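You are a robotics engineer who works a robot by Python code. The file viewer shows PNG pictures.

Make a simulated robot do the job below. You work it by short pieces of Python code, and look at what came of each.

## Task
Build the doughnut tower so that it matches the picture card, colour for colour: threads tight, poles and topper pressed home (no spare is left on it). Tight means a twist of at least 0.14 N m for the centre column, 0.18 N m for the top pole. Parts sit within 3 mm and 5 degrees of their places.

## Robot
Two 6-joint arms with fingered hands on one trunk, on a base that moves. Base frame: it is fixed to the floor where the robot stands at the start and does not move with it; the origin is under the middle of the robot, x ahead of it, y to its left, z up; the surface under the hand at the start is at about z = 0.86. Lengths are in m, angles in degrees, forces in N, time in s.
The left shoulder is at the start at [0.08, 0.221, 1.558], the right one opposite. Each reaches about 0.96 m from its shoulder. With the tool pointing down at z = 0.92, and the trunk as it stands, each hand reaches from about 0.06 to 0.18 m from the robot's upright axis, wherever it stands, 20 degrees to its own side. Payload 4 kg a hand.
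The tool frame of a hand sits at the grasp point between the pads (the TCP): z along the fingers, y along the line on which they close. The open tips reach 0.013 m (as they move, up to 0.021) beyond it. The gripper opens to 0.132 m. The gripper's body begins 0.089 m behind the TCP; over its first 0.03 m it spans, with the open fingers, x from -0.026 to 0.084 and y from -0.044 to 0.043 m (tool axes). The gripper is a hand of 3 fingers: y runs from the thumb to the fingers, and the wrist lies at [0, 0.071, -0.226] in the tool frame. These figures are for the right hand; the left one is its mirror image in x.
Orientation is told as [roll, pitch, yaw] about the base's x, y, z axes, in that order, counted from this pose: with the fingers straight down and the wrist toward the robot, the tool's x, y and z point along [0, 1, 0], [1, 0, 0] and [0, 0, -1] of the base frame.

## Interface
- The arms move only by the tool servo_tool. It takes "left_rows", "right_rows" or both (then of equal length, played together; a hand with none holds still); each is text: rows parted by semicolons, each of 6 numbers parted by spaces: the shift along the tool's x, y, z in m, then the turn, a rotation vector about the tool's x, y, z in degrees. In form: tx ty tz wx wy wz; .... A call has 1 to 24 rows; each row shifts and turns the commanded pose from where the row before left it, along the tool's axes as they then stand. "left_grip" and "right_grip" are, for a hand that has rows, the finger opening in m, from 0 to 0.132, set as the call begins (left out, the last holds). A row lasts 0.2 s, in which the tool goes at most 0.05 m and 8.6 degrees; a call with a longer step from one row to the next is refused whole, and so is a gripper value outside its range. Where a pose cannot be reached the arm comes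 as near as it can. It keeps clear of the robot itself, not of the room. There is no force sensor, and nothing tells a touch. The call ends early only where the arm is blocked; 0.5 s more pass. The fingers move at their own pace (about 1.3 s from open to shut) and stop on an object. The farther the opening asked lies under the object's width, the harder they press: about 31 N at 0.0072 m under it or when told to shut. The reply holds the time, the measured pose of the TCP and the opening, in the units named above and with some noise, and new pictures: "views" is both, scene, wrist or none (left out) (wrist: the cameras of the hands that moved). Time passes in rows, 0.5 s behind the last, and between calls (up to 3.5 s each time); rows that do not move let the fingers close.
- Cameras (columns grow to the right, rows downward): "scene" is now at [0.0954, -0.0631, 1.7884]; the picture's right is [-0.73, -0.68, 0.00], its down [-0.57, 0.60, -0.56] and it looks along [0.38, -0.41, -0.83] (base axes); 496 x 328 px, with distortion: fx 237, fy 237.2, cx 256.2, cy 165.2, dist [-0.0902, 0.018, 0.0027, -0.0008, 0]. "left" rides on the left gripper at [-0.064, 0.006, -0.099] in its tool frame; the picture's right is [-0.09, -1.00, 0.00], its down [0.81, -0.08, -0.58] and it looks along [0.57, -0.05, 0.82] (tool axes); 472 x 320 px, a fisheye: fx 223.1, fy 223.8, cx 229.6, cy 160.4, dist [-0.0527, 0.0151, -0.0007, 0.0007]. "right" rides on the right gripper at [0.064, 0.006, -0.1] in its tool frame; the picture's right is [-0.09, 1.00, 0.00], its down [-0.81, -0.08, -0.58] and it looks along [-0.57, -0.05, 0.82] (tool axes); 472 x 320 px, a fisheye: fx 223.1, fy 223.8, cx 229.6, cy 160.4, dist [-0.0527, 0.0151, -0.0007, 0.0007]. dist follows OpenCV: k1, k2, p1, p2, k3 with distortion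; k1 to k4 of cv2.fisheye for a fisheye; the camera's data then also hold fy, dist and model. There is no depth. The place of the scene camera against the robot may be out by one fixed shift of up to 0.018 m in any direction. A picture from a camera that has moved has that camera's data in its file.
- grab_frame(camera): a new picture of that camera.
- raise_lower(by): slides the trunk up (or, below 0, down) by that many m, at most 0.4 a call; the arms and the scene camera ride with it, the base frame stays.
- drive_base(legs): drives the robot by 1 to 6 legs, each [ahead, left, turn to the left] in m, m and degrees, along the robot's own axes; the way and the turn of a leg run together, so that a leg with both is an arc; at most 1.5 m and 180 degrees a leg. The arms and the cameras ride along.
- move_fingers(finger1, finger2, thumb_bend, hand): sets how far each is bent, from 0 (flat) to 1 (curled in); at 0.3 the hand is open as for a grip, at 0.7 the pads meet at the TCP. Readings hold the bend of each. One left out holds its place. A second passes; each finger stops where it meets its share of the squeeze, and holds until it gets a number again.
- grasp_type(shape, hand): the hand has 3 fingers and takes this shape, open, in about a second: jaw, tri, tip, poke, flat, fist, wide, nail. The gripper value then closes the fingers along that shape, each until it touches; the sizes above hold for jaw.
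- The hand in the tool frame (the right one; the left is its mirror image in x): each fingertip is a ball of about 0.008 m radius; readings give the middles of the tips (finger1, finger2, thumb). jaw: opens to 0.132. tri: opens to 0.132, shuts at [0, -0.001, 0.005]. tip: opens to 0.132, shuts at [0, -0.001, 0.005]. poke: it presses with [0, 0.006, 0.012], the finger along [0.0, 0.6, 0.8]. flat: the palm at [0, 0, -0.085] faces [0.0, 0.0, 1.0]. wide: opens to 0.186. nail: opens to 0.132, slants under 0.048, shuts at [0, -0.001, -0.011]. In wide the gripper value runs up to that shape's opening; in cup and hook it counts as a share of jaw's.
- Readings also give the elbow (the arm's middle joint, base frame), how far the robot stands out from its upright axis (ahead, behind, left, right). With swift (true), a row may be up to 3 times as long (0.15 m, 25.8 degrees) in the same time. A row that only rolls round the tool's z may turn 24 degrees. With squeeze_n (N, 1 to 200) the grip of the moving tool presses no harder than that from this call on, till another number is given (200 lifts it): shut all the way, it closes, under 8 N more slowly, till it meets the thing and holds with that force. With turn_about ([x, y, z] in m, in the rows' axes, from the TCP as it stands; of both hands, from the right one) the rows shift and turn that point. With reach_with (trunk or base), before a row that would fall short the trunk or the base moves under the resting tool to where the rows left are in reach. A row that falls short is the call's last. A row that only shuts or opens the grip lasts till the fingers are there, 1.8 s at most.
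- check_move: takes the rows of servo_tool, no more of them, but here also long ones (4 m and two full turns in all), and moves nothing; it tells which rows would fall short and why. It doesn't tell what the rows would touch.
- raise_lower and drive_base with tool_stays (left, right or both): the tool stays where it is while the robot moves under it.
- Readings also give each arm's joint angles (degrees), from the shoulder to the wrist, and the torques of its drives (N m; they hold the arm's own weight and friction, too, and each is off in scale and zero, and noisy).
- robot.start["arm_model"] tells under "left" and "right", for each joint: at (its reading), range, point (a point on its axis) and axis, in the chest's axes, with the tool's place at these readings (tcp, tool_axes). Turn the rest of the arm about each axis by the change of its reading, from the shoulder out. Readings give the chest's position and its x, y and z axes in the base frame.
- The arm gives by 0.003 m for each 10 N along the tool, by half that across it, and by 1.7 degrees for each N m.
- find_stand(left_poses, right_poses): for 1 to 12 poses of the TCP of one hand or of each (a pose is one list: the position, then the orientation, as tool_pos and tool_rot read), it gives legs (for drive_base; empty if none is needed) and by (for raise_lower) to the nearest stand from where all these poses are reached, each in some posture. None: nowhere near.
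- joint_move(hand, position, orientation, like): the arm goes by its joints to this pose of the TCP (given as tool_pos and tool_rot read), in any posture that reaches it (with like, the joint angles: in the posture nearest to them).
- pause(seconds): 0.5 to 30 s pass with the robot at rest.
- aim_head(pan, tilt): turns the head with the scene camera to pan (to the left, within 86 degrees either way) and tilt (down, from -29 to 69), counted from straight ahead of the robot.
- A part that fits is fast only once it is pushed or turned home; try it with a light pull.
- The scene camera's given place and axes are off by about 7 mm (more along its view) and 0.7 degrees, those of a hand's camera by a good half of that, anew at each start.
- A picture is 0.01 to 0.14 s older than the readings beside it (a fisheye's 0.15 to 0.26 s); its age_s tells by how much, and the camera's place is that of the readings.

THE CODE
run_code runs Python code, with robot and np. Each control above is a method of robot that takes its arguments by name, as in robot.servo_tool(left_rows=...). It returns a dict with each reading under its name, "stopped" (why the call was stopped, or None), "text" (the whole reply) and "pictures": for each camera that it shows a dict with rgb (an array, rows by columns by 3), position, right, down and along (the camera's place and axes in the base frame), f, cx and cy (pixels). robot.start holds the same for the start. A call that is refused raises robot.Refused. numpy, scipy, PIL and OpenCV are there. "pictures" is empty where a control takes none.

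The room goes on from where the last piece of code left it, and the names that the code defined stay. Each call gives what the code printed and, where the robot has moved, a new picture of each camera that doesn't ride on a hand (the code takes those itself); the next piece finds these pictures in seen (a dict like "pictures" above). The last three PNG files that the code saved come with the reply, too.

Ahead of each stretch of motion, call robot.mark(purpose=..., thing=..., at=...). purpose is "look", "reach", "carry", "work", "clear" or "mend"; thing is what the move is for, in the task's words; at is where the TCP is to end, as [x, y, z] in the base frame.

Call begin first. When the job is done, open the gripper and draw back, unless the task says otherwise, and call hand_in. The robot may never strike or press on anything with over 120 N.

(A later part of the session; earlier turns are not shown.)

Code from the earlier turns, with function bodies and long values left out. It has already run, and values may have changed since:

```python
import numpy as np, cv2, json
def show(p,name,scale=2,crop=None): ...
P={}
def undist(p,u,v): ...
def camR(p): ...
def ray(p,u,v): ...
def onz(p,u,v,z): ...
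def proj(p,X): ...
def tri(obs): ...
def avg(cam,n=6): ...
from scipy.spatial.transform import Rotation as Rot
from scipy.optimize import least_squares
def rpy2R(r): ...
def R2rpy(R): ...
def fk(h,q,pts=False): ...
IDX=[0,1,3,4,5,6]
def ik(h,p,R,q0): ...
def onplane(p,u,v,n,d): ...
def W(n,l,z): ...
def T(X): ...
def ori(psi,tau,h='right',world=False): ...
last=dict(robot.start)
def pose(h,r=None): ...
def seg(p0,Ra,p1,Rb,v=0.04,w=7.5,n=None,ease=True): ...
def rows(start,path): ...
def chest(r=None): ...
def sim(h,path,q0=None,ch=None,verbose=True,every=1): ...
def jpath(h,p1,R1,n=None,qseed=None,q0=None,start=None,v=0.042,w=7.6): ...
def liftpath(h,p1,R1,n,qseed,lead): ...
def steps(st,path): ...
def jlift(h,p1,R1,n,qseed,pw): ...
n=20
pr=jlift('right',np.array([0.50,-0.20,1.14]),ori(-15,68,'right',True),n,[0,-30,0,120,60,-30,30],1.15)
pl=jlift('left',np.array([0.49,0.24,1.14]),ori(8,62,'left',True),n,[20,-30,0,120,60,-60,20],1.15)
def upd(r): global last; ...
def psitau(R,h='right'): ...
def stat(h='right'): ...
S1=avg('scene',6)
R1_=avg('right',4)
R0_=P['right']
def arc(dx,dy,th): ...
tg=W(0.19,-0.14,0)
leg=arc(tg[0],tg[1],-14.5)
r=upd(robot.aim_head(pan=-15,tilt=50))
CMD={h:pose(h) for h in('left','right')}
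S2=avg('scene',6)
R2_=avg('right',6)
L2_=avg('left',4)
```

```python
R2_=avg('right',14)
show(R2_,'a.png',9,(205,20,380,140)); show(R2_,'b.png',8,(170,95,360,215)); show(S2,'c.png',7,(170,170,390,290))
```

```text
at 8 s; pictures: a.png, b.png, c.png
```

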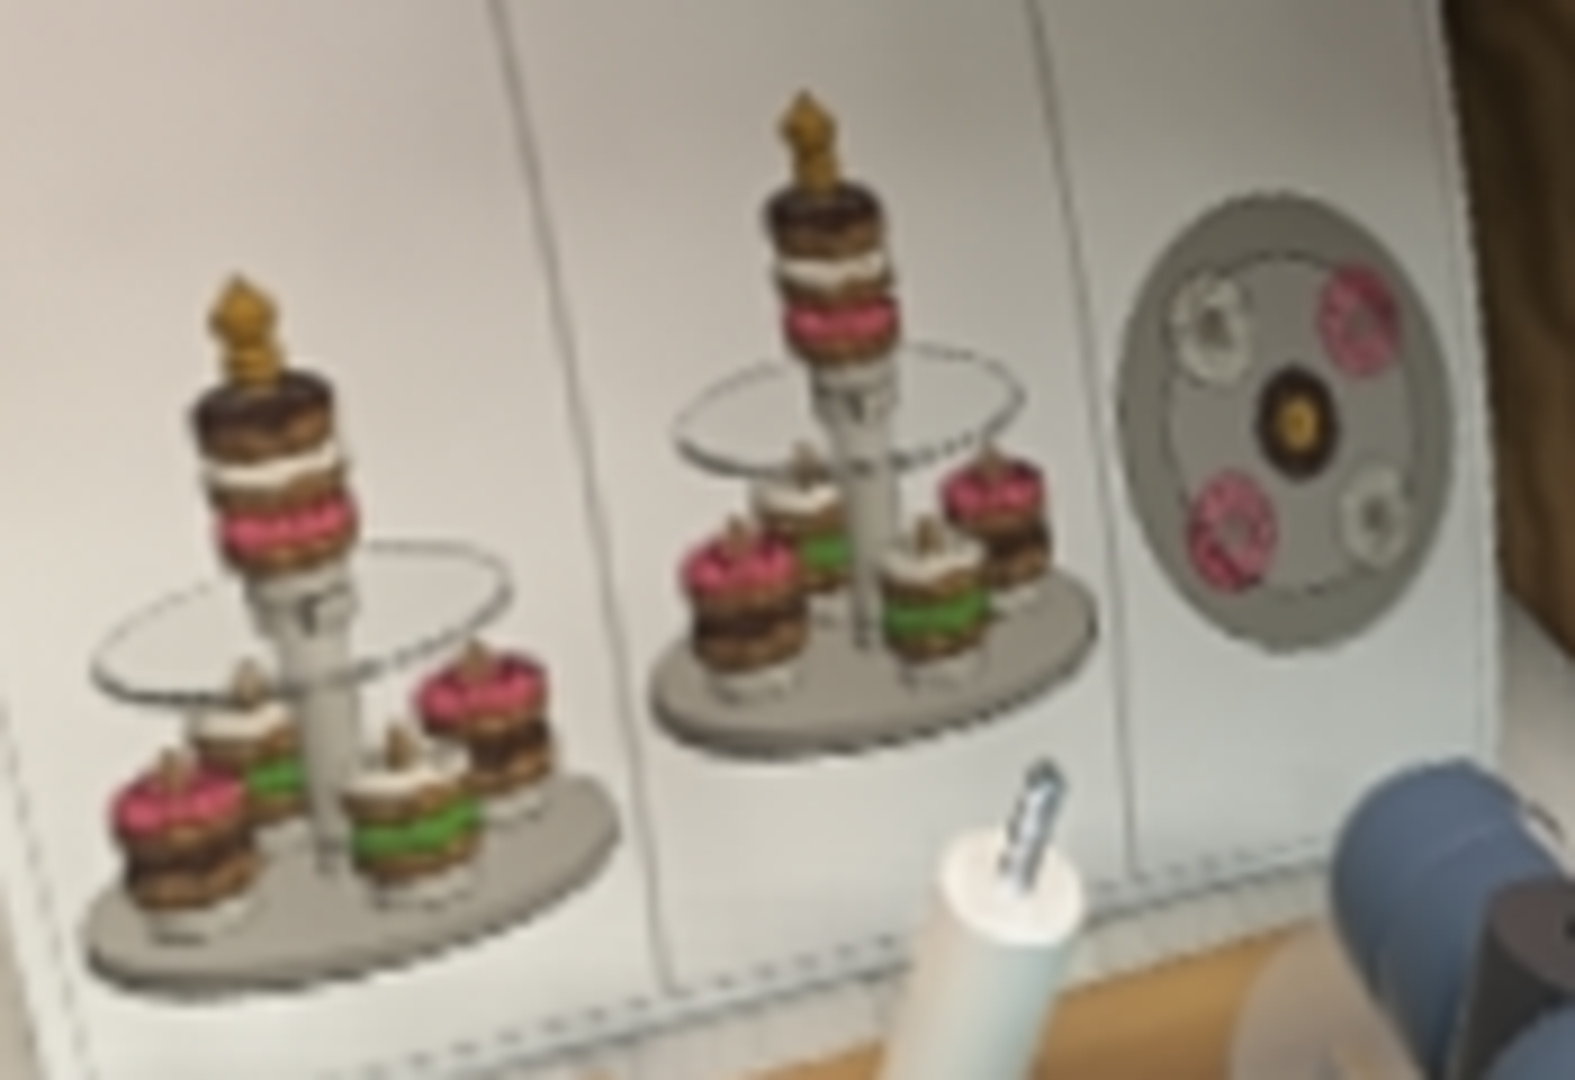

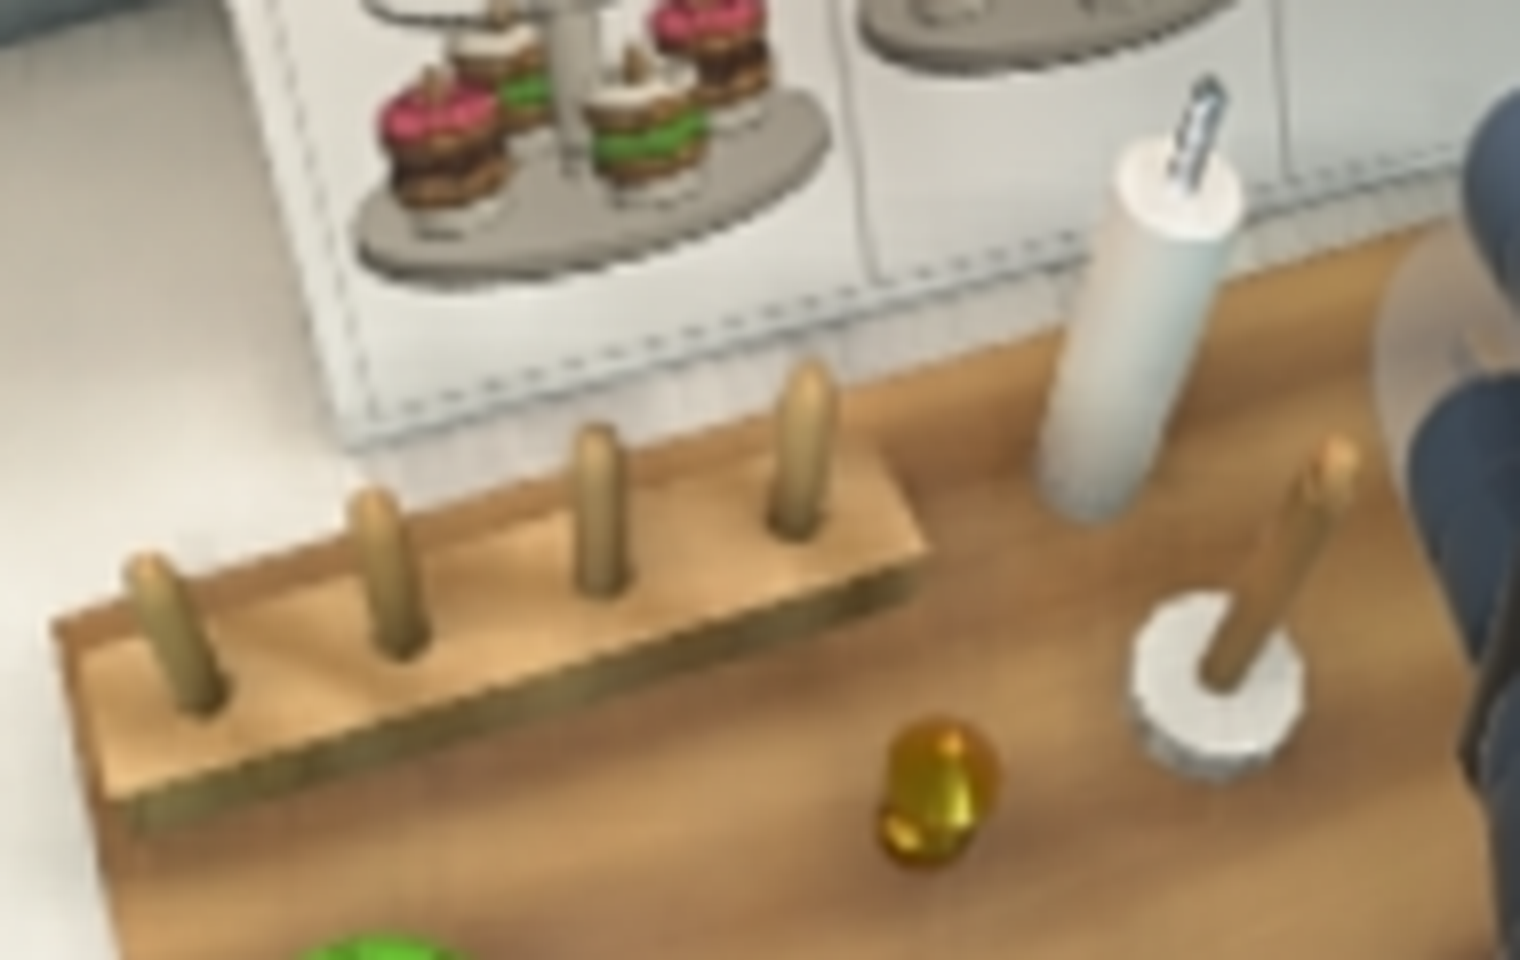

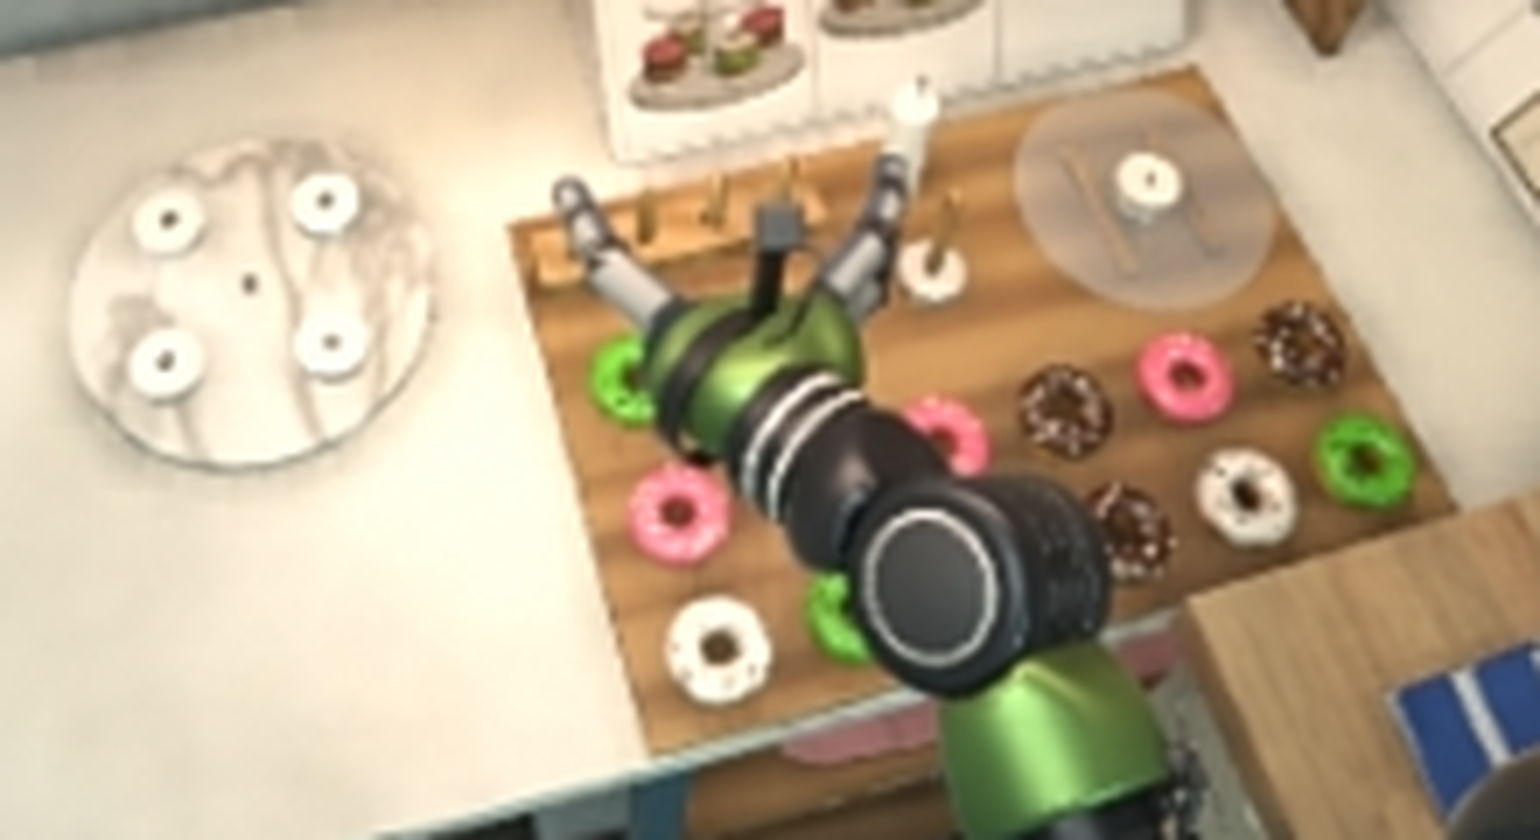

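```python
def px(X,Y,s=3,o=(0,0)): return (o[0]+X/s-0.5,o[1]+Y/s-0.5)
def dark(p,uv,r=4):
    g=np.asarray(p['rgb'],float).mean(2); u,v=uv
    for _ in range(4):
        yy,xx=np.mgrid[0:g.shape[0],0:g.shape[1]]; m=(xx-u)**2+(yy-v)**2<=r*r
        hi=np.percentile(g[m],85); lo=g[m].min(); w=np.clip((hi-g)/(hi-lo),0,0.6)*m; w[w<0.15]=0
        u,v=(w*xx).sum()/w.sum(),(w*yy).sum()/w.sum()
    return u,v
V={'R0':R0_,'R1':R1_,'R2':R2_,'L2':L2_,'S1':S1,'S2':S2}
OBS=[]
def ob(name,view,uv): OBS.append((name,view,float(uv[0]),float(uv[1])))
s2=lambda X,Y:px(X,Y,7,(170,170)); r2=lambda X,Y:px(X,Y,8,(170,95))
for nme,lst in {'NL':[('R0',px(1248,383),9),('R1',px(657,335),5),('L2',px(616,346,2),4.5),('S2',s2(165,361),3),('S1',px(511,507),2.7)],
 'FL':[('R0',px(1347,462),6),('R1',px(671,251),4),('L2',px(626,262,2),4.5),('S2',s2(169,219),3),('S1',px(496,459),2.7)],
 'NR':[('R1',px(797,337),5),('R2',px(355,644),5),('S2',s2(331,342),3),('S1',px(573,482),2.7)],
 'FR':[('R1',px(793,252),4),('R2',px(364,505),4.5),('L2',px(704,293,2),4),('S2',s2(325,201),3),('S1',px(555,438),2.7)]}.items():
    for v,uv,r in lst: ob(nme,v,dark(V[v],uv,r))
for nme,lst in {
 'trayBL':[('R2',r2(50,625)),('R1',px(930,296)),('S2',s2(508,228)),('S1',px(628,433)),('L2',px(768,348,2))],
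 'trayFL':[('R0',px(383,683)),('R1',px(1047,710)),('S2',s2(652,757)),('S1',px(731,584))],
 'trayBR':[('S2',s2(1197,65)),('S1',px(864,324))],
 'rackFL':[('R2',r2(108,798)),('R1',px(968,331))],
 'p1top':[('R2',r2(145,562)),('R1',px(1006,261))],'p2top':[('R2',r2(370,497)),('R1',px(1056,263))],'p3top':[('R2',r2(597,432)),('R1',px(1102,265))],'p4top':[('R2',r2(813,368)),('R1',px(1146,268))],
 'coltop':[('R2',r2(1180,187)),('R1',px(1223,250)),('S2',s2(915,104))],
 'colstud':[('R2',r2(1208,85)),('R1',px(1234,229))],
 'tpbase':[('R2',r2(1218,677)),('R1',px(1214,379)),('S2',s2(933,268)),('S1',px(787,405))],
 'tptop':[('R2',r2(1338,447)),('R1',px(1259,311))],
 'hub':[('R1',px(1311,359)),('S2',s2(1150,178)),('S1',px(856,358))],
 'shelfFL':[('S1',px(190,384)),('S2',px(256,517))],'shelfFR':[('S1',px(970,103)),('S2',px(1211,345))],
 'shelfYt':[('S1',px(532,253)),('S2',px(648,447))],'shelfYb':[('S1',px(535,265)),('S2',px(650,457))],
 'shelfBY':[('S1',px(460,146)),('S2',px(615,288))],
 'tabBL':[('S1',px(328,464)),('S2',px(422,553)),('R1',px(446,206)),('L2',px(429,128,2)),('R2',px(123,460))],
 'tabFL':[('S1',px(427,760)),('S2',px(411,934))],
 'cardBL':[('R2',r2(348,450)),('S2',s2(617,163)),('L2',px(806,340,2))],
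 'g0':[('R2',px(653,686)),('S1',px(690,466)),('R1',px(1047,402)),('L2',px(814,455,2))],
 'k1':[('R2',px(700,843)),('S1',px(717,503)),('S2',s2(679,512)),('L2',px(812,529,2))],
 'k2':[('R2',px(854,791)),('S1',px(762,481)),('L2',px(851,526,2))],
 'k3':[('R2',px(991,733)),('S1',px(805,460)),('S2',s2(940,440))],
 'c4':[('R1',px(1298,485)),('S1',px(845,439)),('S2',s2(1065,410))],
 'k5':[('R1',px(1344,478)),('S1',px(883,418)),('S2',s2(1186,376))],
 'c6':[('R1',px(1382,473)),('S2',s2(1302,344))],
 'w1':[('S1',px(744,541)),('S2',s2(719,648)),('L2',px(805,598,2))],
 'g2':[('R2',px(903,926)),('S1',px(790,517))],
 'c4f':[('R1',px(1334,571)),('S1',px(874,471)),('S2',s2(1127,530))],
 'w5':[('R1',px(1377,557)),('S2',s2(1246,494))],
 }.items():
    for v,uv in lst: ob(nme,v,uv)
CAL={k:np.zeros(6) for k in 'RLS'}
def corr(p,c):
    q=dict(p); R=camR(p); q['position']=p['position']+R@c[:3]; R2=R@Rot.from_rotvec(c[3:]).as_matrix()
    q['right'],q['down'],q['along']=R2.T; return q
PT={}
def BA(verbose=True,extra=None):
    global PT
    names=sorted({o[0] for o in OBS}); views=sorted({o[1] for o in OBS})
    for nm in names:
        if nm not in PT: PT[nm]=tri([(corr(V[v],CAL[v[0]]),u,w) for n_,v,u,w in OBS if n_==nm])[0]
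    byv={v:[(names.index(o[0]),o[2],o[3]) for o in OBS if o[1]==v] for v in views}
    x0=np.r_[CAL['R'],CAL['L'],CAL['S'],np.zeros(6*len(views)),np.concatenate([PT[n] for n in names])]
    nv=18+6*len(views)
    def f(x):
        X=x[nv:].reshape(-1,3); res=[]
        for j,v in enumerate(views):
            k='RLS'.index(v[0]); e=x[18+6*j:24+6*j]; q=corr(V[v],x[6*k:6*k+6]+e); a=np.array(byv[v])
            res.append(((proj(q,X[a[:,0].astype(int)])-a[:,1:])/0.4).ravel())
        pri=[x[:18]/np.r_[[.003]*3,[.006]*3,[.003]*3,[.006]*3,[.01]*3,[.01]*3],x[18:nv]/np.tile([.0004]*3+[.001]*3,len(views))]
        if extra: pri.append(extra({n:X[i] for i,n in enumerate(names)},x))
        return np.concatenate(res+pri)
    r=least_squares(f,x0,loss='soft_l1',f_scale=2,x_scale=0.001)
    for k,c in enumerate('RLS'): CAL[c]=r.x[6*k:6*k+6]
    C=np.linalg.inv(r.jac.T@r.jac); sd=np.sqrt(np.diag(C))
    for i,nm in enumerate(names): PT[nm]=r.x[nv+3*i:nv+3*i+3]
    if verbose:
        for k,c in enumerate('RLS'): print(c,(CAL[c][:3]*1000).round(1),np.degrees(CAL[c][3:]).round(2),'sd',(sd[6*k:6*k+3]*1000).round(1))
        for i,nm in enumerate(names):
            if verbose is True or nm in verbose:
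                print(nm,T(PT[nm]),(sd[nv+3*i:nv+3*i+3]*1000).round(1),[(v,round(float(np.linalg.norm(proj(corr(V[v],CAL[v[0]]+r.x[18+6*views.index(v):24+6*views.index(v)]),PT[nm])[0]-[u,w])),1)) for n_,v,u,w in OBS if n_==nm])
BA()
```

```text
R [-1.4  0.8  5.7] [-0.36  0.02 -0.03] sd [1.6 1.2 2.4]
L [-5.7  0.1 -1.2] [-0.08 -0.23  0.3 ] sd [2.3 2.1 2.4]
S [16.2  0.4 -9.9] [-0.22  0.14  0.71] sd [4.6 3.8 3.1]
FL [ 0.9081 -0.0493  0.8967] [2.5 1.8 2.6] [('R0', 0.1), ('R1', 0.2), ('L2', 0.1), ('S2', 0.1), ('S1', 0.1)]
FR [ 0.896  -0.1485  0.8959] [1.9 1.8 2.6] [('R1', 0.3), ('R2', 0.3), ('L2', 0.2), ('S2', 0.1), ('S1', 0.1)]
NL [ 0.8081 -0.0368  0.8982] [2.1 1.6 2.7] [('R0', 0.1), ('R1', 0.2), ('L2', 0.1), ('S2', 0.1), ('S1', 0.2)]
NR [ 0.797  -0.1363  0.8954] [1.8 1.7 2.8] [('R1', 0.3), ('R2', 0.2), ('S2', 0.2), ('S1', 0.1)]
c4 [ 0.6368 -0.5451  0.8924] [1.5 3.5 3.9] [('R1', 0.1), ('S1', 0.1), ('S2', 0.1)]
c4f [ 0.5587 -0.5467  0.8925] [1.4 3.4 3.9] [('R1', 0.2), ('S1', 0.3), ('S2', 0.3)]
c6 [ 0.6347 -0.7038  0.8929] [1.7 4.8 4.3] [('R1', 0.1), ('S2', 0.1)]
cardBL [ 0.8852 -0.3403  0.8738] [1.9 2.2 3.1] [('R2', 0.3), ('S2', 0.3), ('L2', 0.2)]
colstud [ 0.8184 -0.5126  1.0016] [2.5 4.3 3.9] [('R2', 0.3), ('R1', 0.5)]
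coltop [ 0.8122 -0.5064  0.9812] [2.  3.3 3.5] [('R2', 0.1), ('R1', 0.2), ('S2', 0.2)]
g0 [ 0.7256 -0.308   0.8953] [1.3 1.8 2.5] [('R2', 0.2), ('S1', 0.4), ('R1', 0.4), ('L2', 0.4)]
g2 [ 0.5608 -0.3869  0.8912] [1.3 1.8 3.9] [('R2', 0.0), ('S1', 0.1)]
hub [ 0.7623 -0.6616  0.9061] [2.1 4.5 4.2] [('R1', 0.2), ('S2', 0.1), ('S1', 0.4)]
k1 [ 0.6397 -0.3071  0.8936] [1.2 1.7 2.7] [('R2', 0.3), ('S1', 0.4), ('S2', 0.0), ('L2', 0.3)]
k2 [ 0.6388 -0.3866  0.8959] [1.1 1.8 3. ] [('R2', 0.1), ('S1', 0.3), ('L2', 0.1)]
k3 [ 0.6379 -0.4663  0.8933] [1.2 2.5 4.4] [('R2', 0.1), ('S1', 0.3), ('S2', 0.4)]
k5 [ 0.6363 -0.6246  0.893 ] [1.6 3.9 4. ] [('R1', 0.0), ('S1', 0.2), ('S2', 0.2)]
p1top [ 0.8184 -0.294   0.9482] [1.9 1.9 2.9] [('R2', 0.3), ('R1', 0.4)]
p2top [ 0.8184 -0.339   0.9476] [1.9 2.  3. ] [('R2', 0.1), ('R1', 0.2)]
p3top [ 0.8182 -0.3846  0.9476] [1.9 2.3 3.1] [('R2', 0.1), ('R1', 0.2)]
p4top [ 0.8163 -0.4296  0.9501] [2.  2.6 3.4] [('R2', 0.0), ('R1', 0.1)]
rackFL [ 0.7999 -0.2681  0.8943] [1.8 1.9 3. ] [('R2', 0.4), ('R1', 0.5)]
shelfBY [ 1.0685 -0.1904  1.3113] [11.9  4.8  7.4] [('S1', 0.1), ('S2', 0.1)]
shelfFL [0.8142 0.1868 1.3025] [5.5 2.7 5. ] [('S1', 0.2), ('S2', 0.2)]
shelfFR [ 0.7932 -0.8479  1.2994] [ 7.1 15.3  9.6] [('S1', 0.1), ('S2', 0.1)]
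shelfYb [ 0.8054 -0.1875  1.2825] [6.1 3.5 5.9] [('S1', 0.1), ('S2', 0.1)]
shelfYt [ 0.7996 -0.1873  1.3028] [6.  3.5 5.7] [('S1', 0.1), ('S2', 0.1)]
tabBL [1.0932 0.2033 0.8669] [4.6 2.  4.1] [('S1', 0.6), ('S2', 0.4), ('R1', 0.4), ('L2', 0.0), ('R2', 0.3)]
tabFL [0.5322 0.2139 0.8433] [4.  2.7 9. ] [('S1', 0.2), ('S2', 0.2)]
tpbase [ 0.7489 -0.5063  0.8895] [1.6 2.9 3.7] [('R2', 0.3), ('R1', 0.5), ('S2', 0.2), ('S1', 0.5)]
tptop [ 0.7521 -0.5108  0.9709] [1.6 3.3 3.5] [('R2', 0.2), ('R1', 0.3)]
trayBL [ 0.8593 -0.2589  0.8746] [1.7 1.9 2.7] [('R2', 0.3), ('R1', 0.2), ('S2', 0.4), ('S1', 0.3), ('L2', 0.2)]
trayBR [ 0.8568 -0.7566  0.8697] [ 8.  13.4 16. ] [('S2', 0.0), ('S1', 0.0)]
trayFL [ 0.5235 -0.2567  0.8683] [1.1 1.8 2.5] [('R0', 0.1), ('R1', 0.4), ('S2', 0.3), ('S1', 0.3)]
w1 [ 0.5619 -0.306   0.893 ] [1.3 2.1 3.1] [('S1', 0.1), ('S2', 0.2), ('L2', 0.1)]
w5 [ 0.5583 -0.6234  0.8931] [1.5 4.1 4.1] [('R1', 0.1), ('S2', 0.1)]
at 8 s; pictures: none, as the robot has not moved
```

```python
rs=[robot.grab_frame(camera='right') for _ in range(8)]
print(rs[0].keys())
print(np.array([r['pictures']['right']['position'] for r in rs]))
if 'right_tool_pos' in rs[0]: print(np.array([r['right_tool_pos']+r['right_tool_rot'] for r in rs]))
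print('counter',T(tri([(corr(S2,CAL['S']),*px(1018,768)),(corr(S1,CAL['S']),*px(900,485))])[0]))
cp0,cR0=chest()
def feas(n,l,z,psi,tau,dz,dn=0,dl=0,seed=(10,0,0,80,45,-70,80),h='right'):
    cp=cp0+W(dn,dl,dz); q,e=ik(h,cR0.T@(W(n,l,z)-cp),cR0.T@ori(psi,tau,h),np.array(seed,float))
    _,_,J=fk(h,q,True)
    return q,e,T(cR0@J[3]+cp),T(cR0@J[5]+cp)
keys={'pole1':(.818,-.294,.935,0,75),'pole4':(.818,-.43,.935,0,75),'FLs':(.908,-.049,.935,20,75),'NRs':(.797,-.136,.935,20,75),
'FLd':(.908,-.049,.915,0,20),'FLd hi':(.908,-.049,.98,0,20),'w1':(.562,-.306,.895,-20,20),'w1b':(.562,-.306,.895,40,20),'w5':(.558,-.623,.895,-45,20),'c6':(.635,-.704,.895,-45,20),'c6 45':(.635,-.704,.895,-45,45),'w1 45':(.562,-.306,.895,0,45),
'hub':(.762,-.662,.91,-30,30),'tier':(.852,-.093,1.04,-10,35),'top':(.852,-.093,1.13,10,55),'topper':(.852,-.093,1.14,10,75),'col':(.812,-.506,.97,-20,0)}
for dz in(-.12,-.18):
    print('dz',dz)
    for k,v in keys.items():
        q,e,el,wr=feas(*v,dz); print('  ',k,np.round(q[IDX]),'e%.1f'%e,el.round(2),wr.round(2))
for dz in (-.12,-.18):
  for tau,z in((0,.97),(30,.97),(45,1.05),(75,1.06),(90,1.06)):
    o=[]
    for psi in range(-75,91,15):
        q,e,el,wr=feas(.852,-.093,z,psi,tau,dz); o.append('%d:%s'%(psi,'x' if e>1 else '(%d,%d,%d)'%tuple(q[4:])))
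    print(dz,tau,' '.join(o))
```

```text
dict_keys(['stopped', 'text', 'taken', 'pictures'])
[[ 0.5202 -0.4737  1.2353]
 [ 0.5202 -0.4737  1.2353]
 [ 0.5202 -0.4737  1.2353]
 [ 0.5202 -0.4737  1.2353]
 [ 0.5202 -0.4737  1.2353]
 [ 0.5202 -0.4737  1.2353]
 [ 0.5202 -0.4737  1.2353]
 [ 0.5202 -0.4737  1.2353]]
counter [ 0.5104 -0.5565  0.9031]
dz -0.12
   pole1 [  1.  -7.  92.  78. -42.  15.] e0.0 [ 0.26 -0.36  1.06] [ 0.6  -0.36  0.99]
   pole4 [ 23.  -2.  87.  80. -63.  10.] e0.0 [ 0.29 -0.37  1.06] [ 0.6  -0.5   0.99]
   FLs [-20.  20.  59.  86. -40.   6.] e0.0 [ 0.42 -0.3   1.1 ] [ 0.73 -0.19  0.99]
   NRs [-13.  -3.  88.  79. -47.  14.] e0.0 [ 0.29 -0.36  1.06] [ 0.62 -0.28  0.99]
   FLd [-23.  40.  48.  35. -59.  95.] e0.0 [ 0.52 -0.25  1.18] [ 0.83 -0.12  1.13]
   FLd hi [-23.  40.  60.  32. -68. 102.] e0.0 [ 0.52 -0.26  1.17] [ 0.83 -0.12  1.19]
   w1 [ -4. -29. 128.  31. -68. 103.] e0.0 [ 0.12 -0.37  1.09] [ 0.47 -0.35  1.11]
   w1b [   9.  -16.  119.   43. -115.   50.] e9.3 [ 0.2  -0.35  1.07] [ 0.54 -0.4   1.1 ]
   w5 [ 55.  -9. 113.  42. -91.  79.] e0.0 [ 0.25 -0.34  1.06] [ 0.45 -0.62  1.11]
   c6 [ 52.   7.  95.  42. -89.  80.] e0.0 [ 0.32 -0.43  1.07] [ 0.53 -0.7   1.11]
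   c6 45 [ 54.  -5. 101.  51. -68.  55.] e0.0 [ 0.27 -0.36  1.06] [ 0.47 -0.64  1.05]
   w1 45 [  7. -38. 124.  54. -60.  48.] e0.0 [ 0.07 -0.34  1.12] [ 0.4  -0.38  1.05]
   hub [ 40.  14.  86.  45. -82.  69.] e0.0 [ 0.37 -0.44  1.08] [ 0.63 -0.67  1.11]
   tier [-26.  22.  95.  16. -68. 114.] e0.0 [ 0.42 -0.28  1.1 ] [ 0.71 -0.14  1.22]
   top [-22.  17. 109.  32. -70.  85.] e0.0 [ 0.4  -0.31  1.09] [ 0.68 -0.19  1.26]
   topper [-23.   9. 109.  39. -48.  66.] e0.0 [ 0.35 -0.32  1.07] [ 0.65 -0.2   1.2 ]
   col [  22.   30.   76.   41. -104.   99.] e0.0 [ 0.47 -0.44  1.13] [ 0.79 -0.57  1.2 ]
dz -0.18
   pole1 [  1.  -8. 103.  68. -45.  29.] e0.0 [ 0.26 -0.36  1.  ] [ 0.6  -0.36  0.99]
   pole4 [ 23.  -3.  98.  75. -66.  21.] e0.0 [ 0.28 -0.37  1.  ] [ 0.6  -0.5   0.99]
   FLs [-20.  17.  73.  73. -42.  23.] e0.0 [ 0.41 -0.31  1.03] [ 0.73 -0.19  0.99]
   NRs [-13.  -4.  99.  70. -50.  27.] e0.0 [ 0.28 -0.36  1.  ] [ 0.62 -0.28  0.99]
   FLd [-23.  40.  59.  32. -68. 102.] e0.0 [ 0.51 -0.26  1.11] [ 0.83 -0.12  1.13]
   FLd hi [-23.  41.  67.  30. -76. 107.] e0.0 [ 0.52 -0.25  1.12] [ 0.83 -0.12  1.19]
   w1 [ -4. -27. 137.  29. -77. 109.] e0.0 [ 0.13 -0.37  1.03] [ 0.47 -0.35  1.11]
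   w1b [   8.  -18.  130.   45. -115.   57.] e26.8 [ 0.19 -0.35  1.01] [ 0.52 -0.39  1.1 ]
   w5 [ 54.  -7. 122.  43. -99.  86.] e0.0 [ 0.26 -0.35  1.  ] [ 0.45 -0.62  1.11]
   c6 [ 52.   9. 103.  42. -96.  86.] e0.0 [ 0.33 -0.44  1.01] [ 0.53 -0.7   1.11]
   c6 45 [ 54.  -5. 110.  48. -74.  64.] e0.0 [ 0.27 -0.37  1.  ] [ 0.47 -0.64  1.05]
   w1 45 [  7. -40. 134.  50. -66.  57.] e0.0 [ 0.06 -0.34  1.06] [ 0.4  -0.38  1.05]
   hub [ 40.  16.  94.  44. -89.  76.] e0.0 [ 0.37 -0.45  1.03] [ 0.63 -0.67  1.11]
   tier [-26.  25. 100.  15. -77. 117.] e0.0 [ 0.44 -0.27  1.06] [ 0.71 -0.14  1.22]
   top [-22.  22. 113.  31. -77.  90.] e0.0 [ 0.43 -0.3   1.04] [ 0.68 -0.19  1.26]
   topper [-23.  13. 115.  34. -56.  73.] e0.0 [ 0.38 -0.31  1.02] [ 0.65 -0.2   1.2 ]
   col [  22.   33.   82.   43. -111.  105.] e0.0 [ 0.49 -0.45  1.08] [ 0.79 -0.57  1.2 ]
-0.12 0 -75:x -60:x -45:(15,-67,156) -30:(25,-72,139) -15:(32,-78,124) 0:(37,-85,110) 15:(40,-92,96) 30:(39,-98,82) 45:(36,-102,66) 60:x 75:x 90:x
-0.12 30 -75:x -60:x -45:(-16,-58,159) -30:(0,-57,139) -15:(15,-60,118) 0:(28,-67,100) 15:(39,-76,83) 30:(45,-87,69) 45:(49,-97,56) 60:(48,-106,42) 75:(43,-112,25) 90:x
-0.12 45 -75:x -60:x -45:(-31,-62,157) -30:(-14,-59,138) -15:(4,-59,118) 0:(23,-64,98) 15:(38,-73,80) 30:(50,-84,66) 45:(57,-96,54) 60:(60,-107,42) 75:x 90:x
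-0.12 75 -75:x -60:x -45:(-68,-51,170) -30:(-53,-38,153) -15:(-21,-27,121) 0:(26,-29,73) 15:(55,-44,45) 30:(69,-62,31) 45:(76,-81,23) 60:(79,-97,15) 75:(77,-111,4) 90:x
-0.12 90 -75:x -60:x -45:x -30:x -15:(-69,-12,158) 0:(64,-12,25) 15:(82,-35,9) 30:(87,-57,5) 45:(89,-77,2) 60:(89,-95,-2) 75:(84,-111,-14) 90:x
-0.18 0 -75:x -60:x -45:(14,-76,158) -30:(24,-80,143) -15:(32,-85,129) 0:(37,-92,115) 15:(40,-99,102) 30:(41,-106,88) 45:(38,-112,74) 60:x 75:(24,-113,39) 90:x
-0.18 30 -75:x -60:x -45:(-15,-66,157) -30:(0,-66,139) -15:(14,-69,121) 0:(27,-75,104) 15:(38,-83,89) 30:(45,-93,76) 45:(50,-103,63) 60:(51,-112,49) 75:x 90:x
-0.18 45 -75:x -60:(-41,-75,168) -45:(-29,-70,153) -30:(-13,-67,136) -15:(4,-68,118) 0:(21,-72,101) 15:(37,-80,86) 30:(49,-90,73) 45:(58,-101,61) 60:(63,-111,50) 75:x 90:x
-0.18 75 -75:x -60:x -45:(-62,-55,159) -30:(-45,-44,142) -15:(-16,-36,115) 0:(20,-37,80) 15:(48,-50,55) 30:(65,-66,41) 45:(75,-83,32) 60:(80,-99,24) 75:(81,-113,15) 90:x
-0.18 90 -75:x -60:x -45:(-83,-50,169) -30:(-71,-34,157) -15:(-39,-18,128) 0:(36,-18,54) 15:(69,-37,25) 30:(81,-58,16) 45:(87,-78,12) 60:(90,-95,7) 75:(90,-111,0) 90:x
at 8 s; pictures: none, as the robot has not moved
```

```python
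robot.mark(purpose='reach',thing='first pole',at=[float(x) for x in W(0.69,-0.34,1.02)])
r=upd(robot.raise_lower(by=-0.12))
CMD={h:pose(h) for h in('left','right')}
stat('right');stat('left')
V['S3']=avg('scene',6); V['R3']=avg('right',6); V['L3']=avg('left',6)
def camtool(p,h='right'):
    # tool pose that the camera's data imply
    sg=1 if h=='right' else -1
    Rc=np.array([[-0.0925,0.9957,0.0],[-0.8146,-0.0751,-0.575],[-0.5725,-0.0535,0.8182]]).T
    if h=='left': Rc=np.array([[-0.0925,-0.9957,0.0],[0.8146,-0.0751,-0.575],[0.5725,-0.0535,0.8182]]).T
    U,_,Vt=np.linalg.svd(Rc);Rc=U@Vt
    R=camR(p)@Rc.T; return p['position']-R@np.array([sg*0.064,0.006,-0.0995]),R
print(T(camtool(V['R3'])[0]),psitau(camtool(V['R3'])[1]))
show(V['S3'],'a.png',3); show(V['R3'],'b.png',3); show(V['L3'],'c.png',3)
```

```text
right T [ 0.6895 -0.3387  1.1251] psi,tau,roll [-14.8  68.1   0.1] err mm [0. 0. 0.] deg [0. 0. 0.] gap 0.1317 q [-2.0, -28.9, 0.0, 127.6, 44.4, -35.5, 58.1] chest z 1.5413 t 9.2
left T [0.6819 0.1012 1.1274] psi,tau,roll [ 8.2 61.9  0.1] err mm [0. 0. 0.] deg [0. 0. 0.] gap 0.1318 q [16.6, -25.9, 0.0, 129.8, 56.6, -62.0, 48.5] chest z 1.5413 t 9.2
[ 0.6899 -0.3388  1.1245] (np.float64(-14.812218276170078), np.float64(68.1227356644136), np.float64(0.10657391891389821))
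at 9 s; pictures: scene, a.png, b.png, c.png
```

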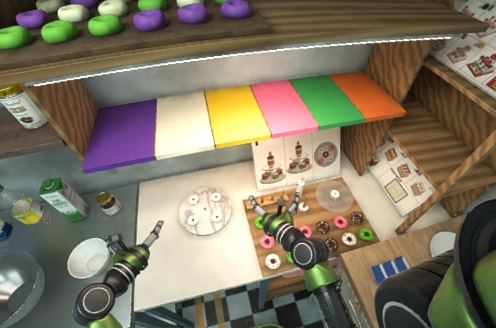

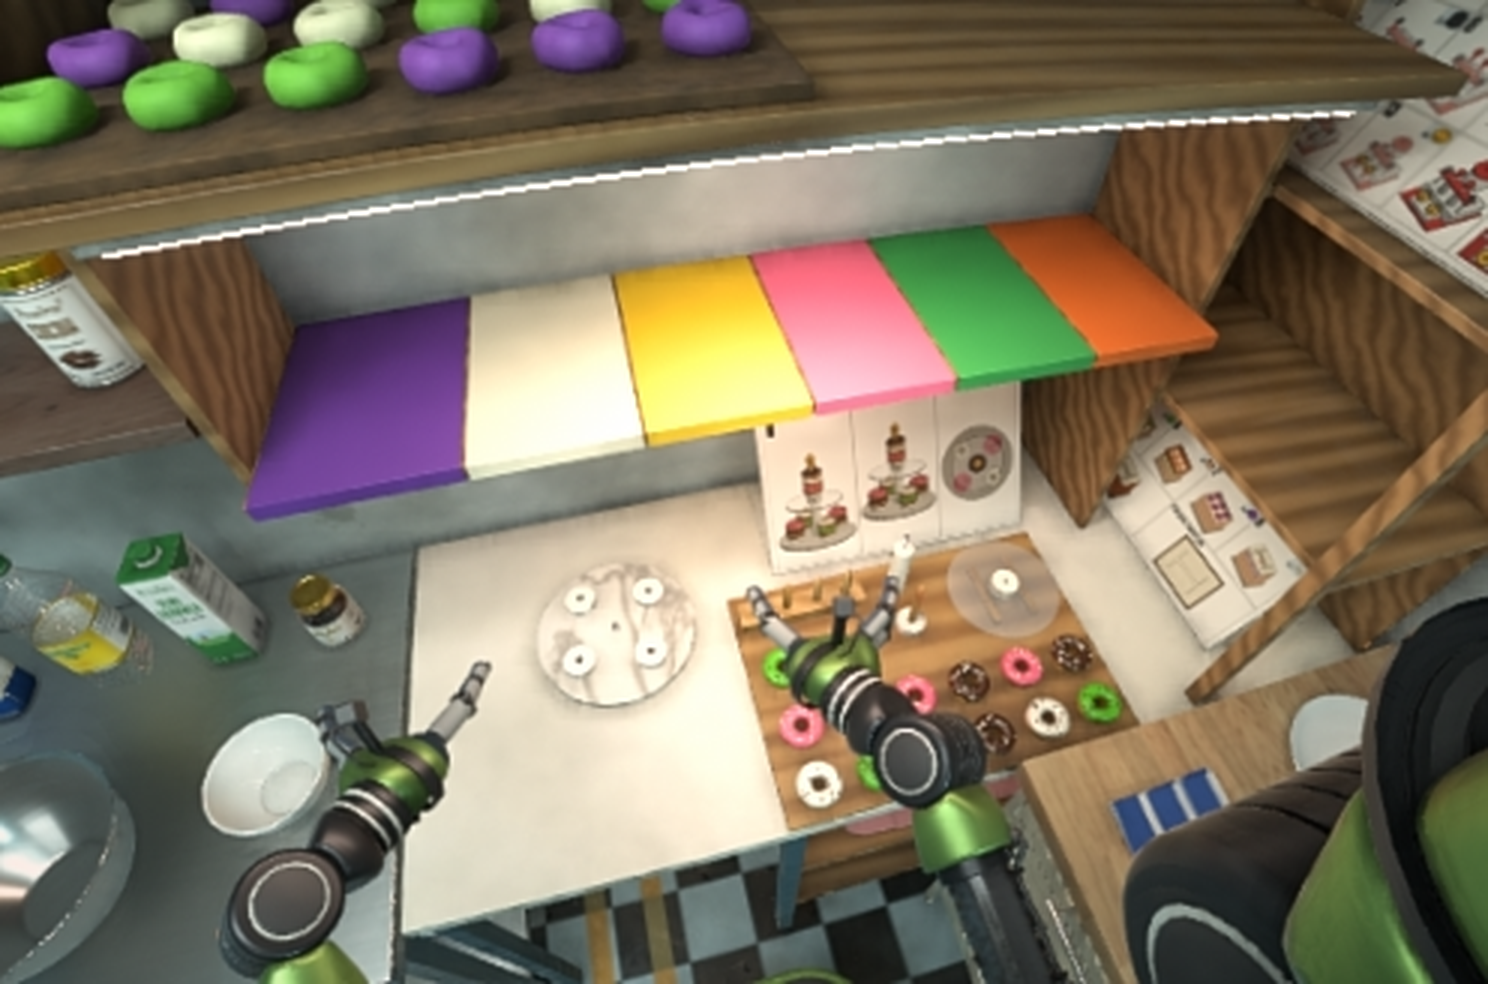

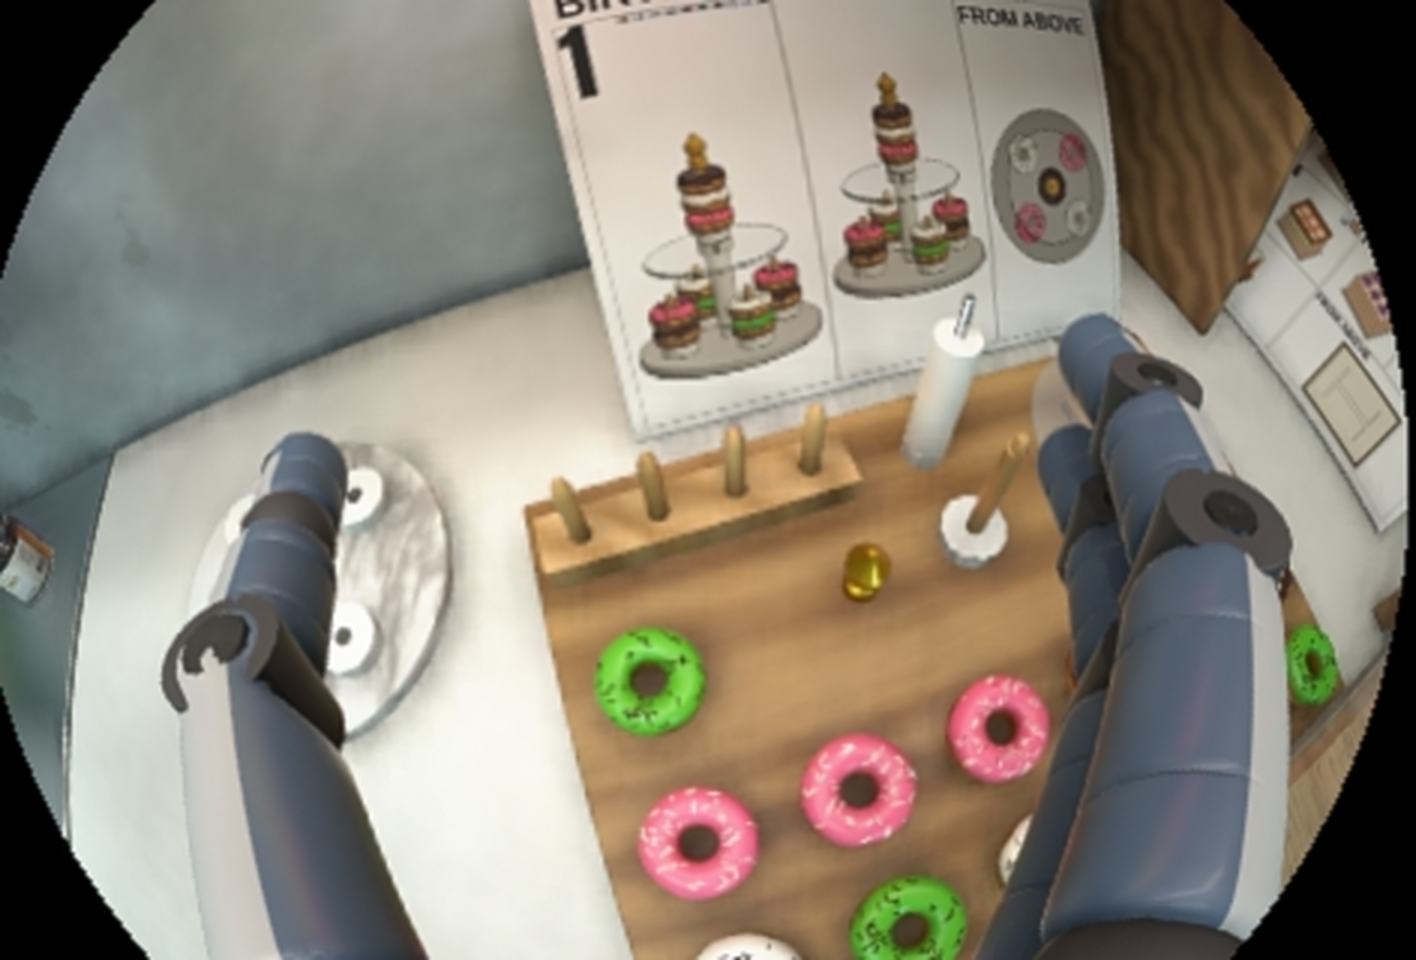

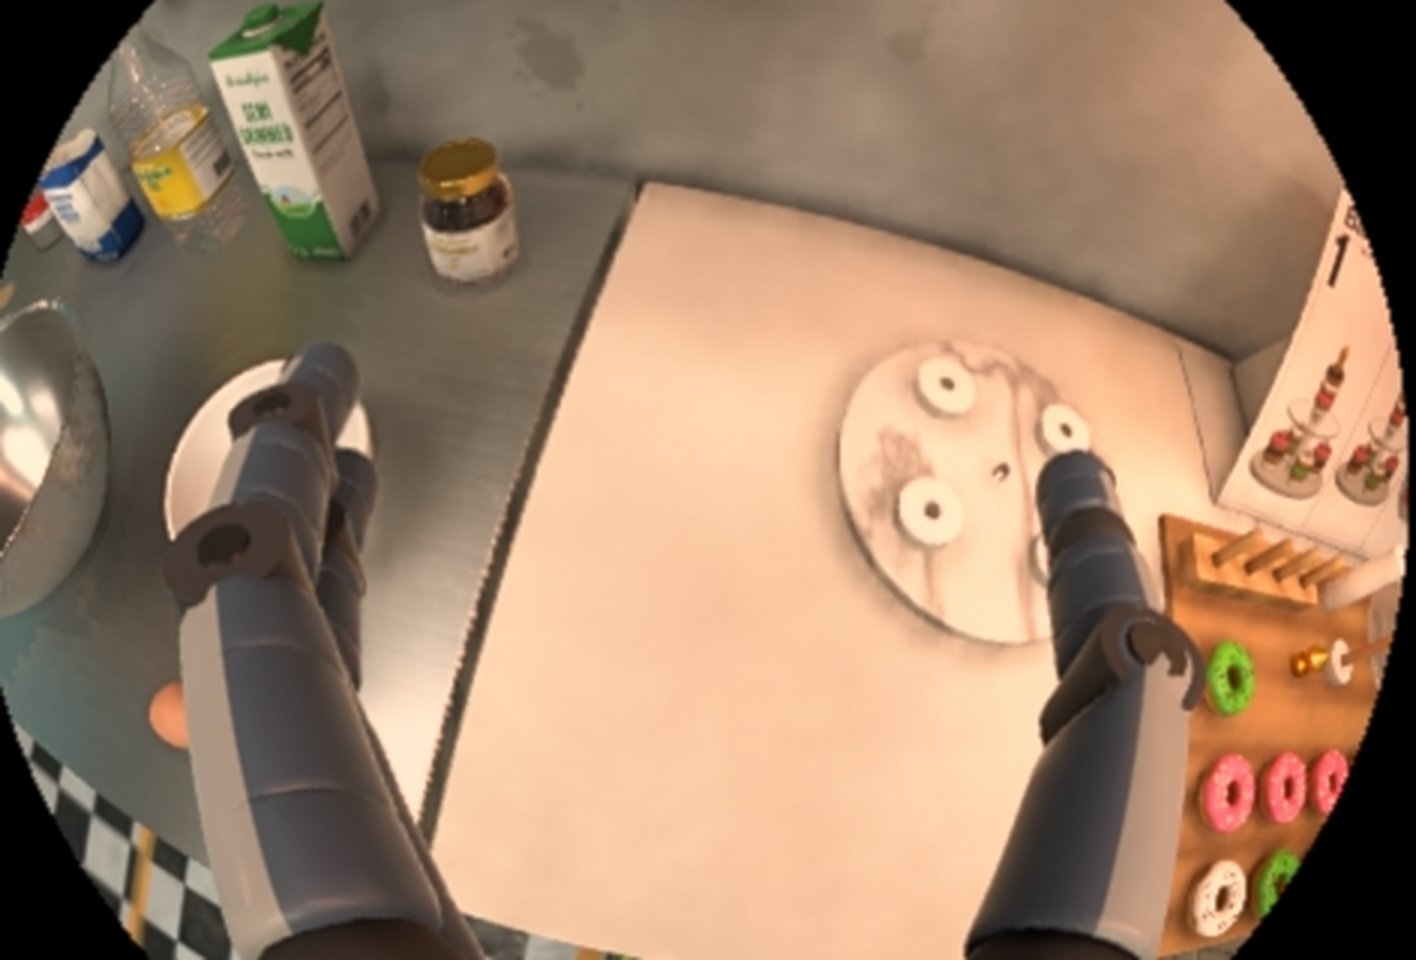

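```python
print(last['text']); print(last.keys())
```

```text
t: 9.2
left_tool_pos: [0.6855, -0.0728, 1.1274]
left_tool_rot: [-61.9, -0.1, 83.7]
left_finger_gap: 0.1318
left_shape: jaw
left_bend: [0.3, 0.3, 0.3]
left_fingertips: [[-0.0125, 0.0743, 0.0043], [0.0124, 0.0737, 0.0037], [0.0001, -0.0744, 0.0039]]
left_joint angles: [16.6, -25.9, 0.0, 129.8, 56.6, -62.0, 48.5]
left_joint torques: [-0.58, -0.65, 1.08, 8.79, 0.53, 0.36, 0.0]
left_elbow: [0.1552, 0.0054, 1.1876]
left hand out of reach, approached as far as the arm can: row 1 (row 1: the arm would meet the robot's body; short by 0.104 m and 0.0 degrees)
right_tool_pos: [0.5827, -0.5005, 1.1251]
right_tool_rot: [68.1, -0.1, -119.3]
right_finger_gap: 0.1317
right_shape: jaw
right_bend: [0.3, 0.3, 0.3]
right_fingertips: [[0.0127, 0.0737, 0.0047], [-0.012, 0.0732, 0.0055], [-0.0007, -0.0751, 0.0039]]
right_joint angles: [-2.0, -28.9, 0.0, 127.6, 44.4, -35.5, 58.1]
right_joint torques: [-0.6, 0.05, -0.72, 7.38, 0.28, 0.62, -0.01]
right_elbow: [0.0281, -0.3864, 1.1954]
trunk travel left (down, up): [-0.795, 0.045]
robot x, y, heading: [0.1494, -0.1838, -14.4]
stands out: [0.532, 0.29, 0.348, 0.295]
chest position: [0.1518, -0.1842, 1.5413]
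chest axes: [[0.9687, -0.2483, -0.0007], [0.2483, 0.9687, 0.0], [0.0007, -0.0002, 1.0]]
head pan, tilt: [-14.9, 50.1]
dict_keys(['stopped', 'text', 't', 'left_tool_pos', 'left_tool_rot', 'left_finger_gap', 'left_shape', 'left_bend', 'left_fingertips', 'left_joint angles', 'left_joint torques', 'left_elbow', 'left hand out of reach, approached as far as the arm can', 'right_tool_pos', 'right_tool_rot', 'right_finger_gap', 'right_shape', 'right_bend', 'right_fingertips', 'right_joint angles', 'right_joint torques', 'right_elbow', 'trunk travel left (down, up)', 'robot x, y, heading', 'stands out', 'chest position', 'chest axes', 'head pan, tilt'])
at 9 s; pictures: none, as the robot has not moved
```

```python
cp0,cR0=chest()
for v in [(.76,.13,1.01,-35,62),(.76,.13,1.01,-25,62),(.77,.15,1.01,-30,65)]:
    q,e,el,wr=feas(*v,-0.103,h='left',seed=(20,0,0,90,70,-90,30)); print(np.round(q[IDX]),e,el,wr)
pl=seg(*CMD['left'],W(.77,.14,1.113),ori(-30,64,'left'))
sim('left',pl,every=2)
print(robot.check_move(left_rows=rows(CMD['left'],pl))['text'])
```

```text
[  31.    8.   95.   72. -113.   25.] 5.591004257684229e-13 [0.3446 0.1266 1.0727] [0.6373 0.3022 1.1159]
[  30.    2.  102.   71. -103.   30.] 3.3343414105901733e-13 [0.3147 0.1077 1.0658] [0.6093 0.2783 1.1159]
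[  33.    7.   94.   74. -108.   23.] 1.9215127443955088e-12 [0.3406 0.1276 1.072 ] [0.6282 0.3135 1.1054]
0 [ 20. -23. 127.  59. -68.  46.] err 0.0 elbow [0.166 0.044 1.18 ] wrist [0.486 0.159 1.232]
2 [ 27. -13. 119.  67. -85.  38.] err 0.0 elbow [0.226 0.059 1.168] wrist [0.528 0.213 1.225]
4 [ 31.  -1. 106.  72. -99.  30.] err 0.0 elbow [0.293 0.095 1.166] wrist [0.586 0.269 1.217]
6 [  31.    7.   96.   73. -108.   25.] err 0.0 elbow [0.338 0.124 1.174] wrist [0.63  0.303 1.212]
every row is in reach
left fingertips at the last pose, as now bent (base frame): [[0.839, -0.013, 1.122], [0.831, -0.005, 1.1], [0.73, -0.114, 1.111]]
at 9 s; pictures: scene
```

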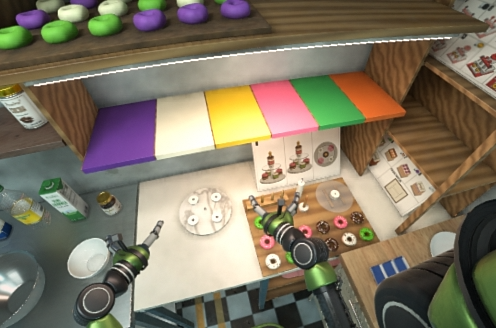

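```python
def chk(r):
    for k in r:
        if k not in robot.start and k not in('pictures',): print('!!',k,r[k])
    return r
def play(path=None,grip=None,lpath=None,lgrip=None,**kw):
    a={}
    if path is not None: a['right_rows']=rows(CMD['right'],path)
    if lpath is not None: a['left_rows']=rows(CMD['left'],lpath)
    if grip is not None: a['right_grip']=grip
    if lgrip is not None: a['left_grip']=lgrip
    r=chk(upd(robot.servo_tool(**a,**kw)))
    if path is not None: CMD['right']=path[-1]
    if lpath is not None: CMD['left']=lpath[-1]
    return r
def mark(purpose,thing,p): robot.mark(purpose=purpose,thing=thing,at=[round(float(x),4) for x in p])
n=8
pl=seg(*CMD['left'],W(.77,.14,1.113),ori(-30,64,'left'),n=n)
pr=seg(*CMD['right'],W(.745,-.294,1.06),ori(0,75),n=n)
print(steps(CMD['left'],pl),steps(CMD['right'],pr))
mark('reach','first pole',W(.745,-.294,.957))
play(pr,0.036,pl,0.03)
V['R4']=avg('right',6); V['L4']=avg('left',6)
stat('right');stat('left')
dz=1.438-last['chest position'][2]
r=chk(upd(robot.raise_lower(by=dz)))
for h in CMD: CMD[h]=(CMD[h][0]+[0,0,dz],CMD[h][1])
stat('right');stat('left'); print(last['right_fingertips'],last['right_bend'])
V['S5']=avg('scene',6); V['R5']=avg('right',6); V['L5']=avg('left',6)
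show(V['R4'],'a.png',3); show(V['R5'],'b.png',3); show(V['L5'],'c.png',3)
```

```text
(np.float64(0.015307773034593908), np.float64(6.0150926370354245)) (np.float64(0.015176984308675243), np.float64(2.5670484489853256))
STOPPED stopped in row 1 (left hand): the arm was blocked (arm near the robot's body); the commanded pose is now the measured one
!! left joints allow a turn about the tool's z of [270.0, 0.0]
!! right joints allow a turn about the tool's z of [30.0, -300.0]
!! stopped in row 1 (left hand) the arm was blocked (arm near the robot's body); the commanded pose is now the measured one
right T [ 0.6892 -0.3386  1.1248] psi,tau,roll [-14.8  68.1   0.1] err mm [-55.8 -44.6  64.8] deg [  0.79   6.87 -14.79] gap 0.1069 q [-2.0, -28.9, 0.0, 127.5, 44.4, -35.5, 58.1] chest z 1.5414 t 9.8
left T [0.6818 0.1011 1.1273] psi,tau,roll [ 8.2 61.9  0.1] err mm [-88.2 -38.9  14.3] deg [ 0.5   2.08 38.2 ] gap 0.1072 q [16.6, -25.9, 0.0, 129.7, 56.7, -62.0, 48.4] chest z 1.5414 t 9.8
!! left hand out of reach, approached as far as the arm can row 1 (row 1: the arm would meet the robot's body; short by 0.101 m and 0.0 degrees)
right T [ 0.6893 -0.338   1.1226] psi,tau,roll [-14.9  68.1   0.2] err mm [-55.7 -44.  166. ] deg [  0.7    6.89 -14.89] gap 0.0361 q [-2.1, -28.9, 0.0, 127.1, 44.7, -35.2, 57.7] chest z 1.5414 t 11.9
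left T [0.6823 0.0997 1.1252] psi,tau,roll [ 8.1 61.9  0. ] err mm [-87.7 -40.3 115.6] deg [ 0.41  2.1  38.1 ] gap 0.0298 q [16.7, -25.9, 0.0, 129.4, 56.8, -61.8, 48.1] chest z 1.5414 t 11.9
[[0.0129, 0.0256, 0.0044], [-0.0125, 0.0256, 0.0039], [-0.0004, -0.0262, 0.0039]] [0.59, 0.59, 0.59]
at 12 s; pictures: scene, a.png, b.png, c.png
```

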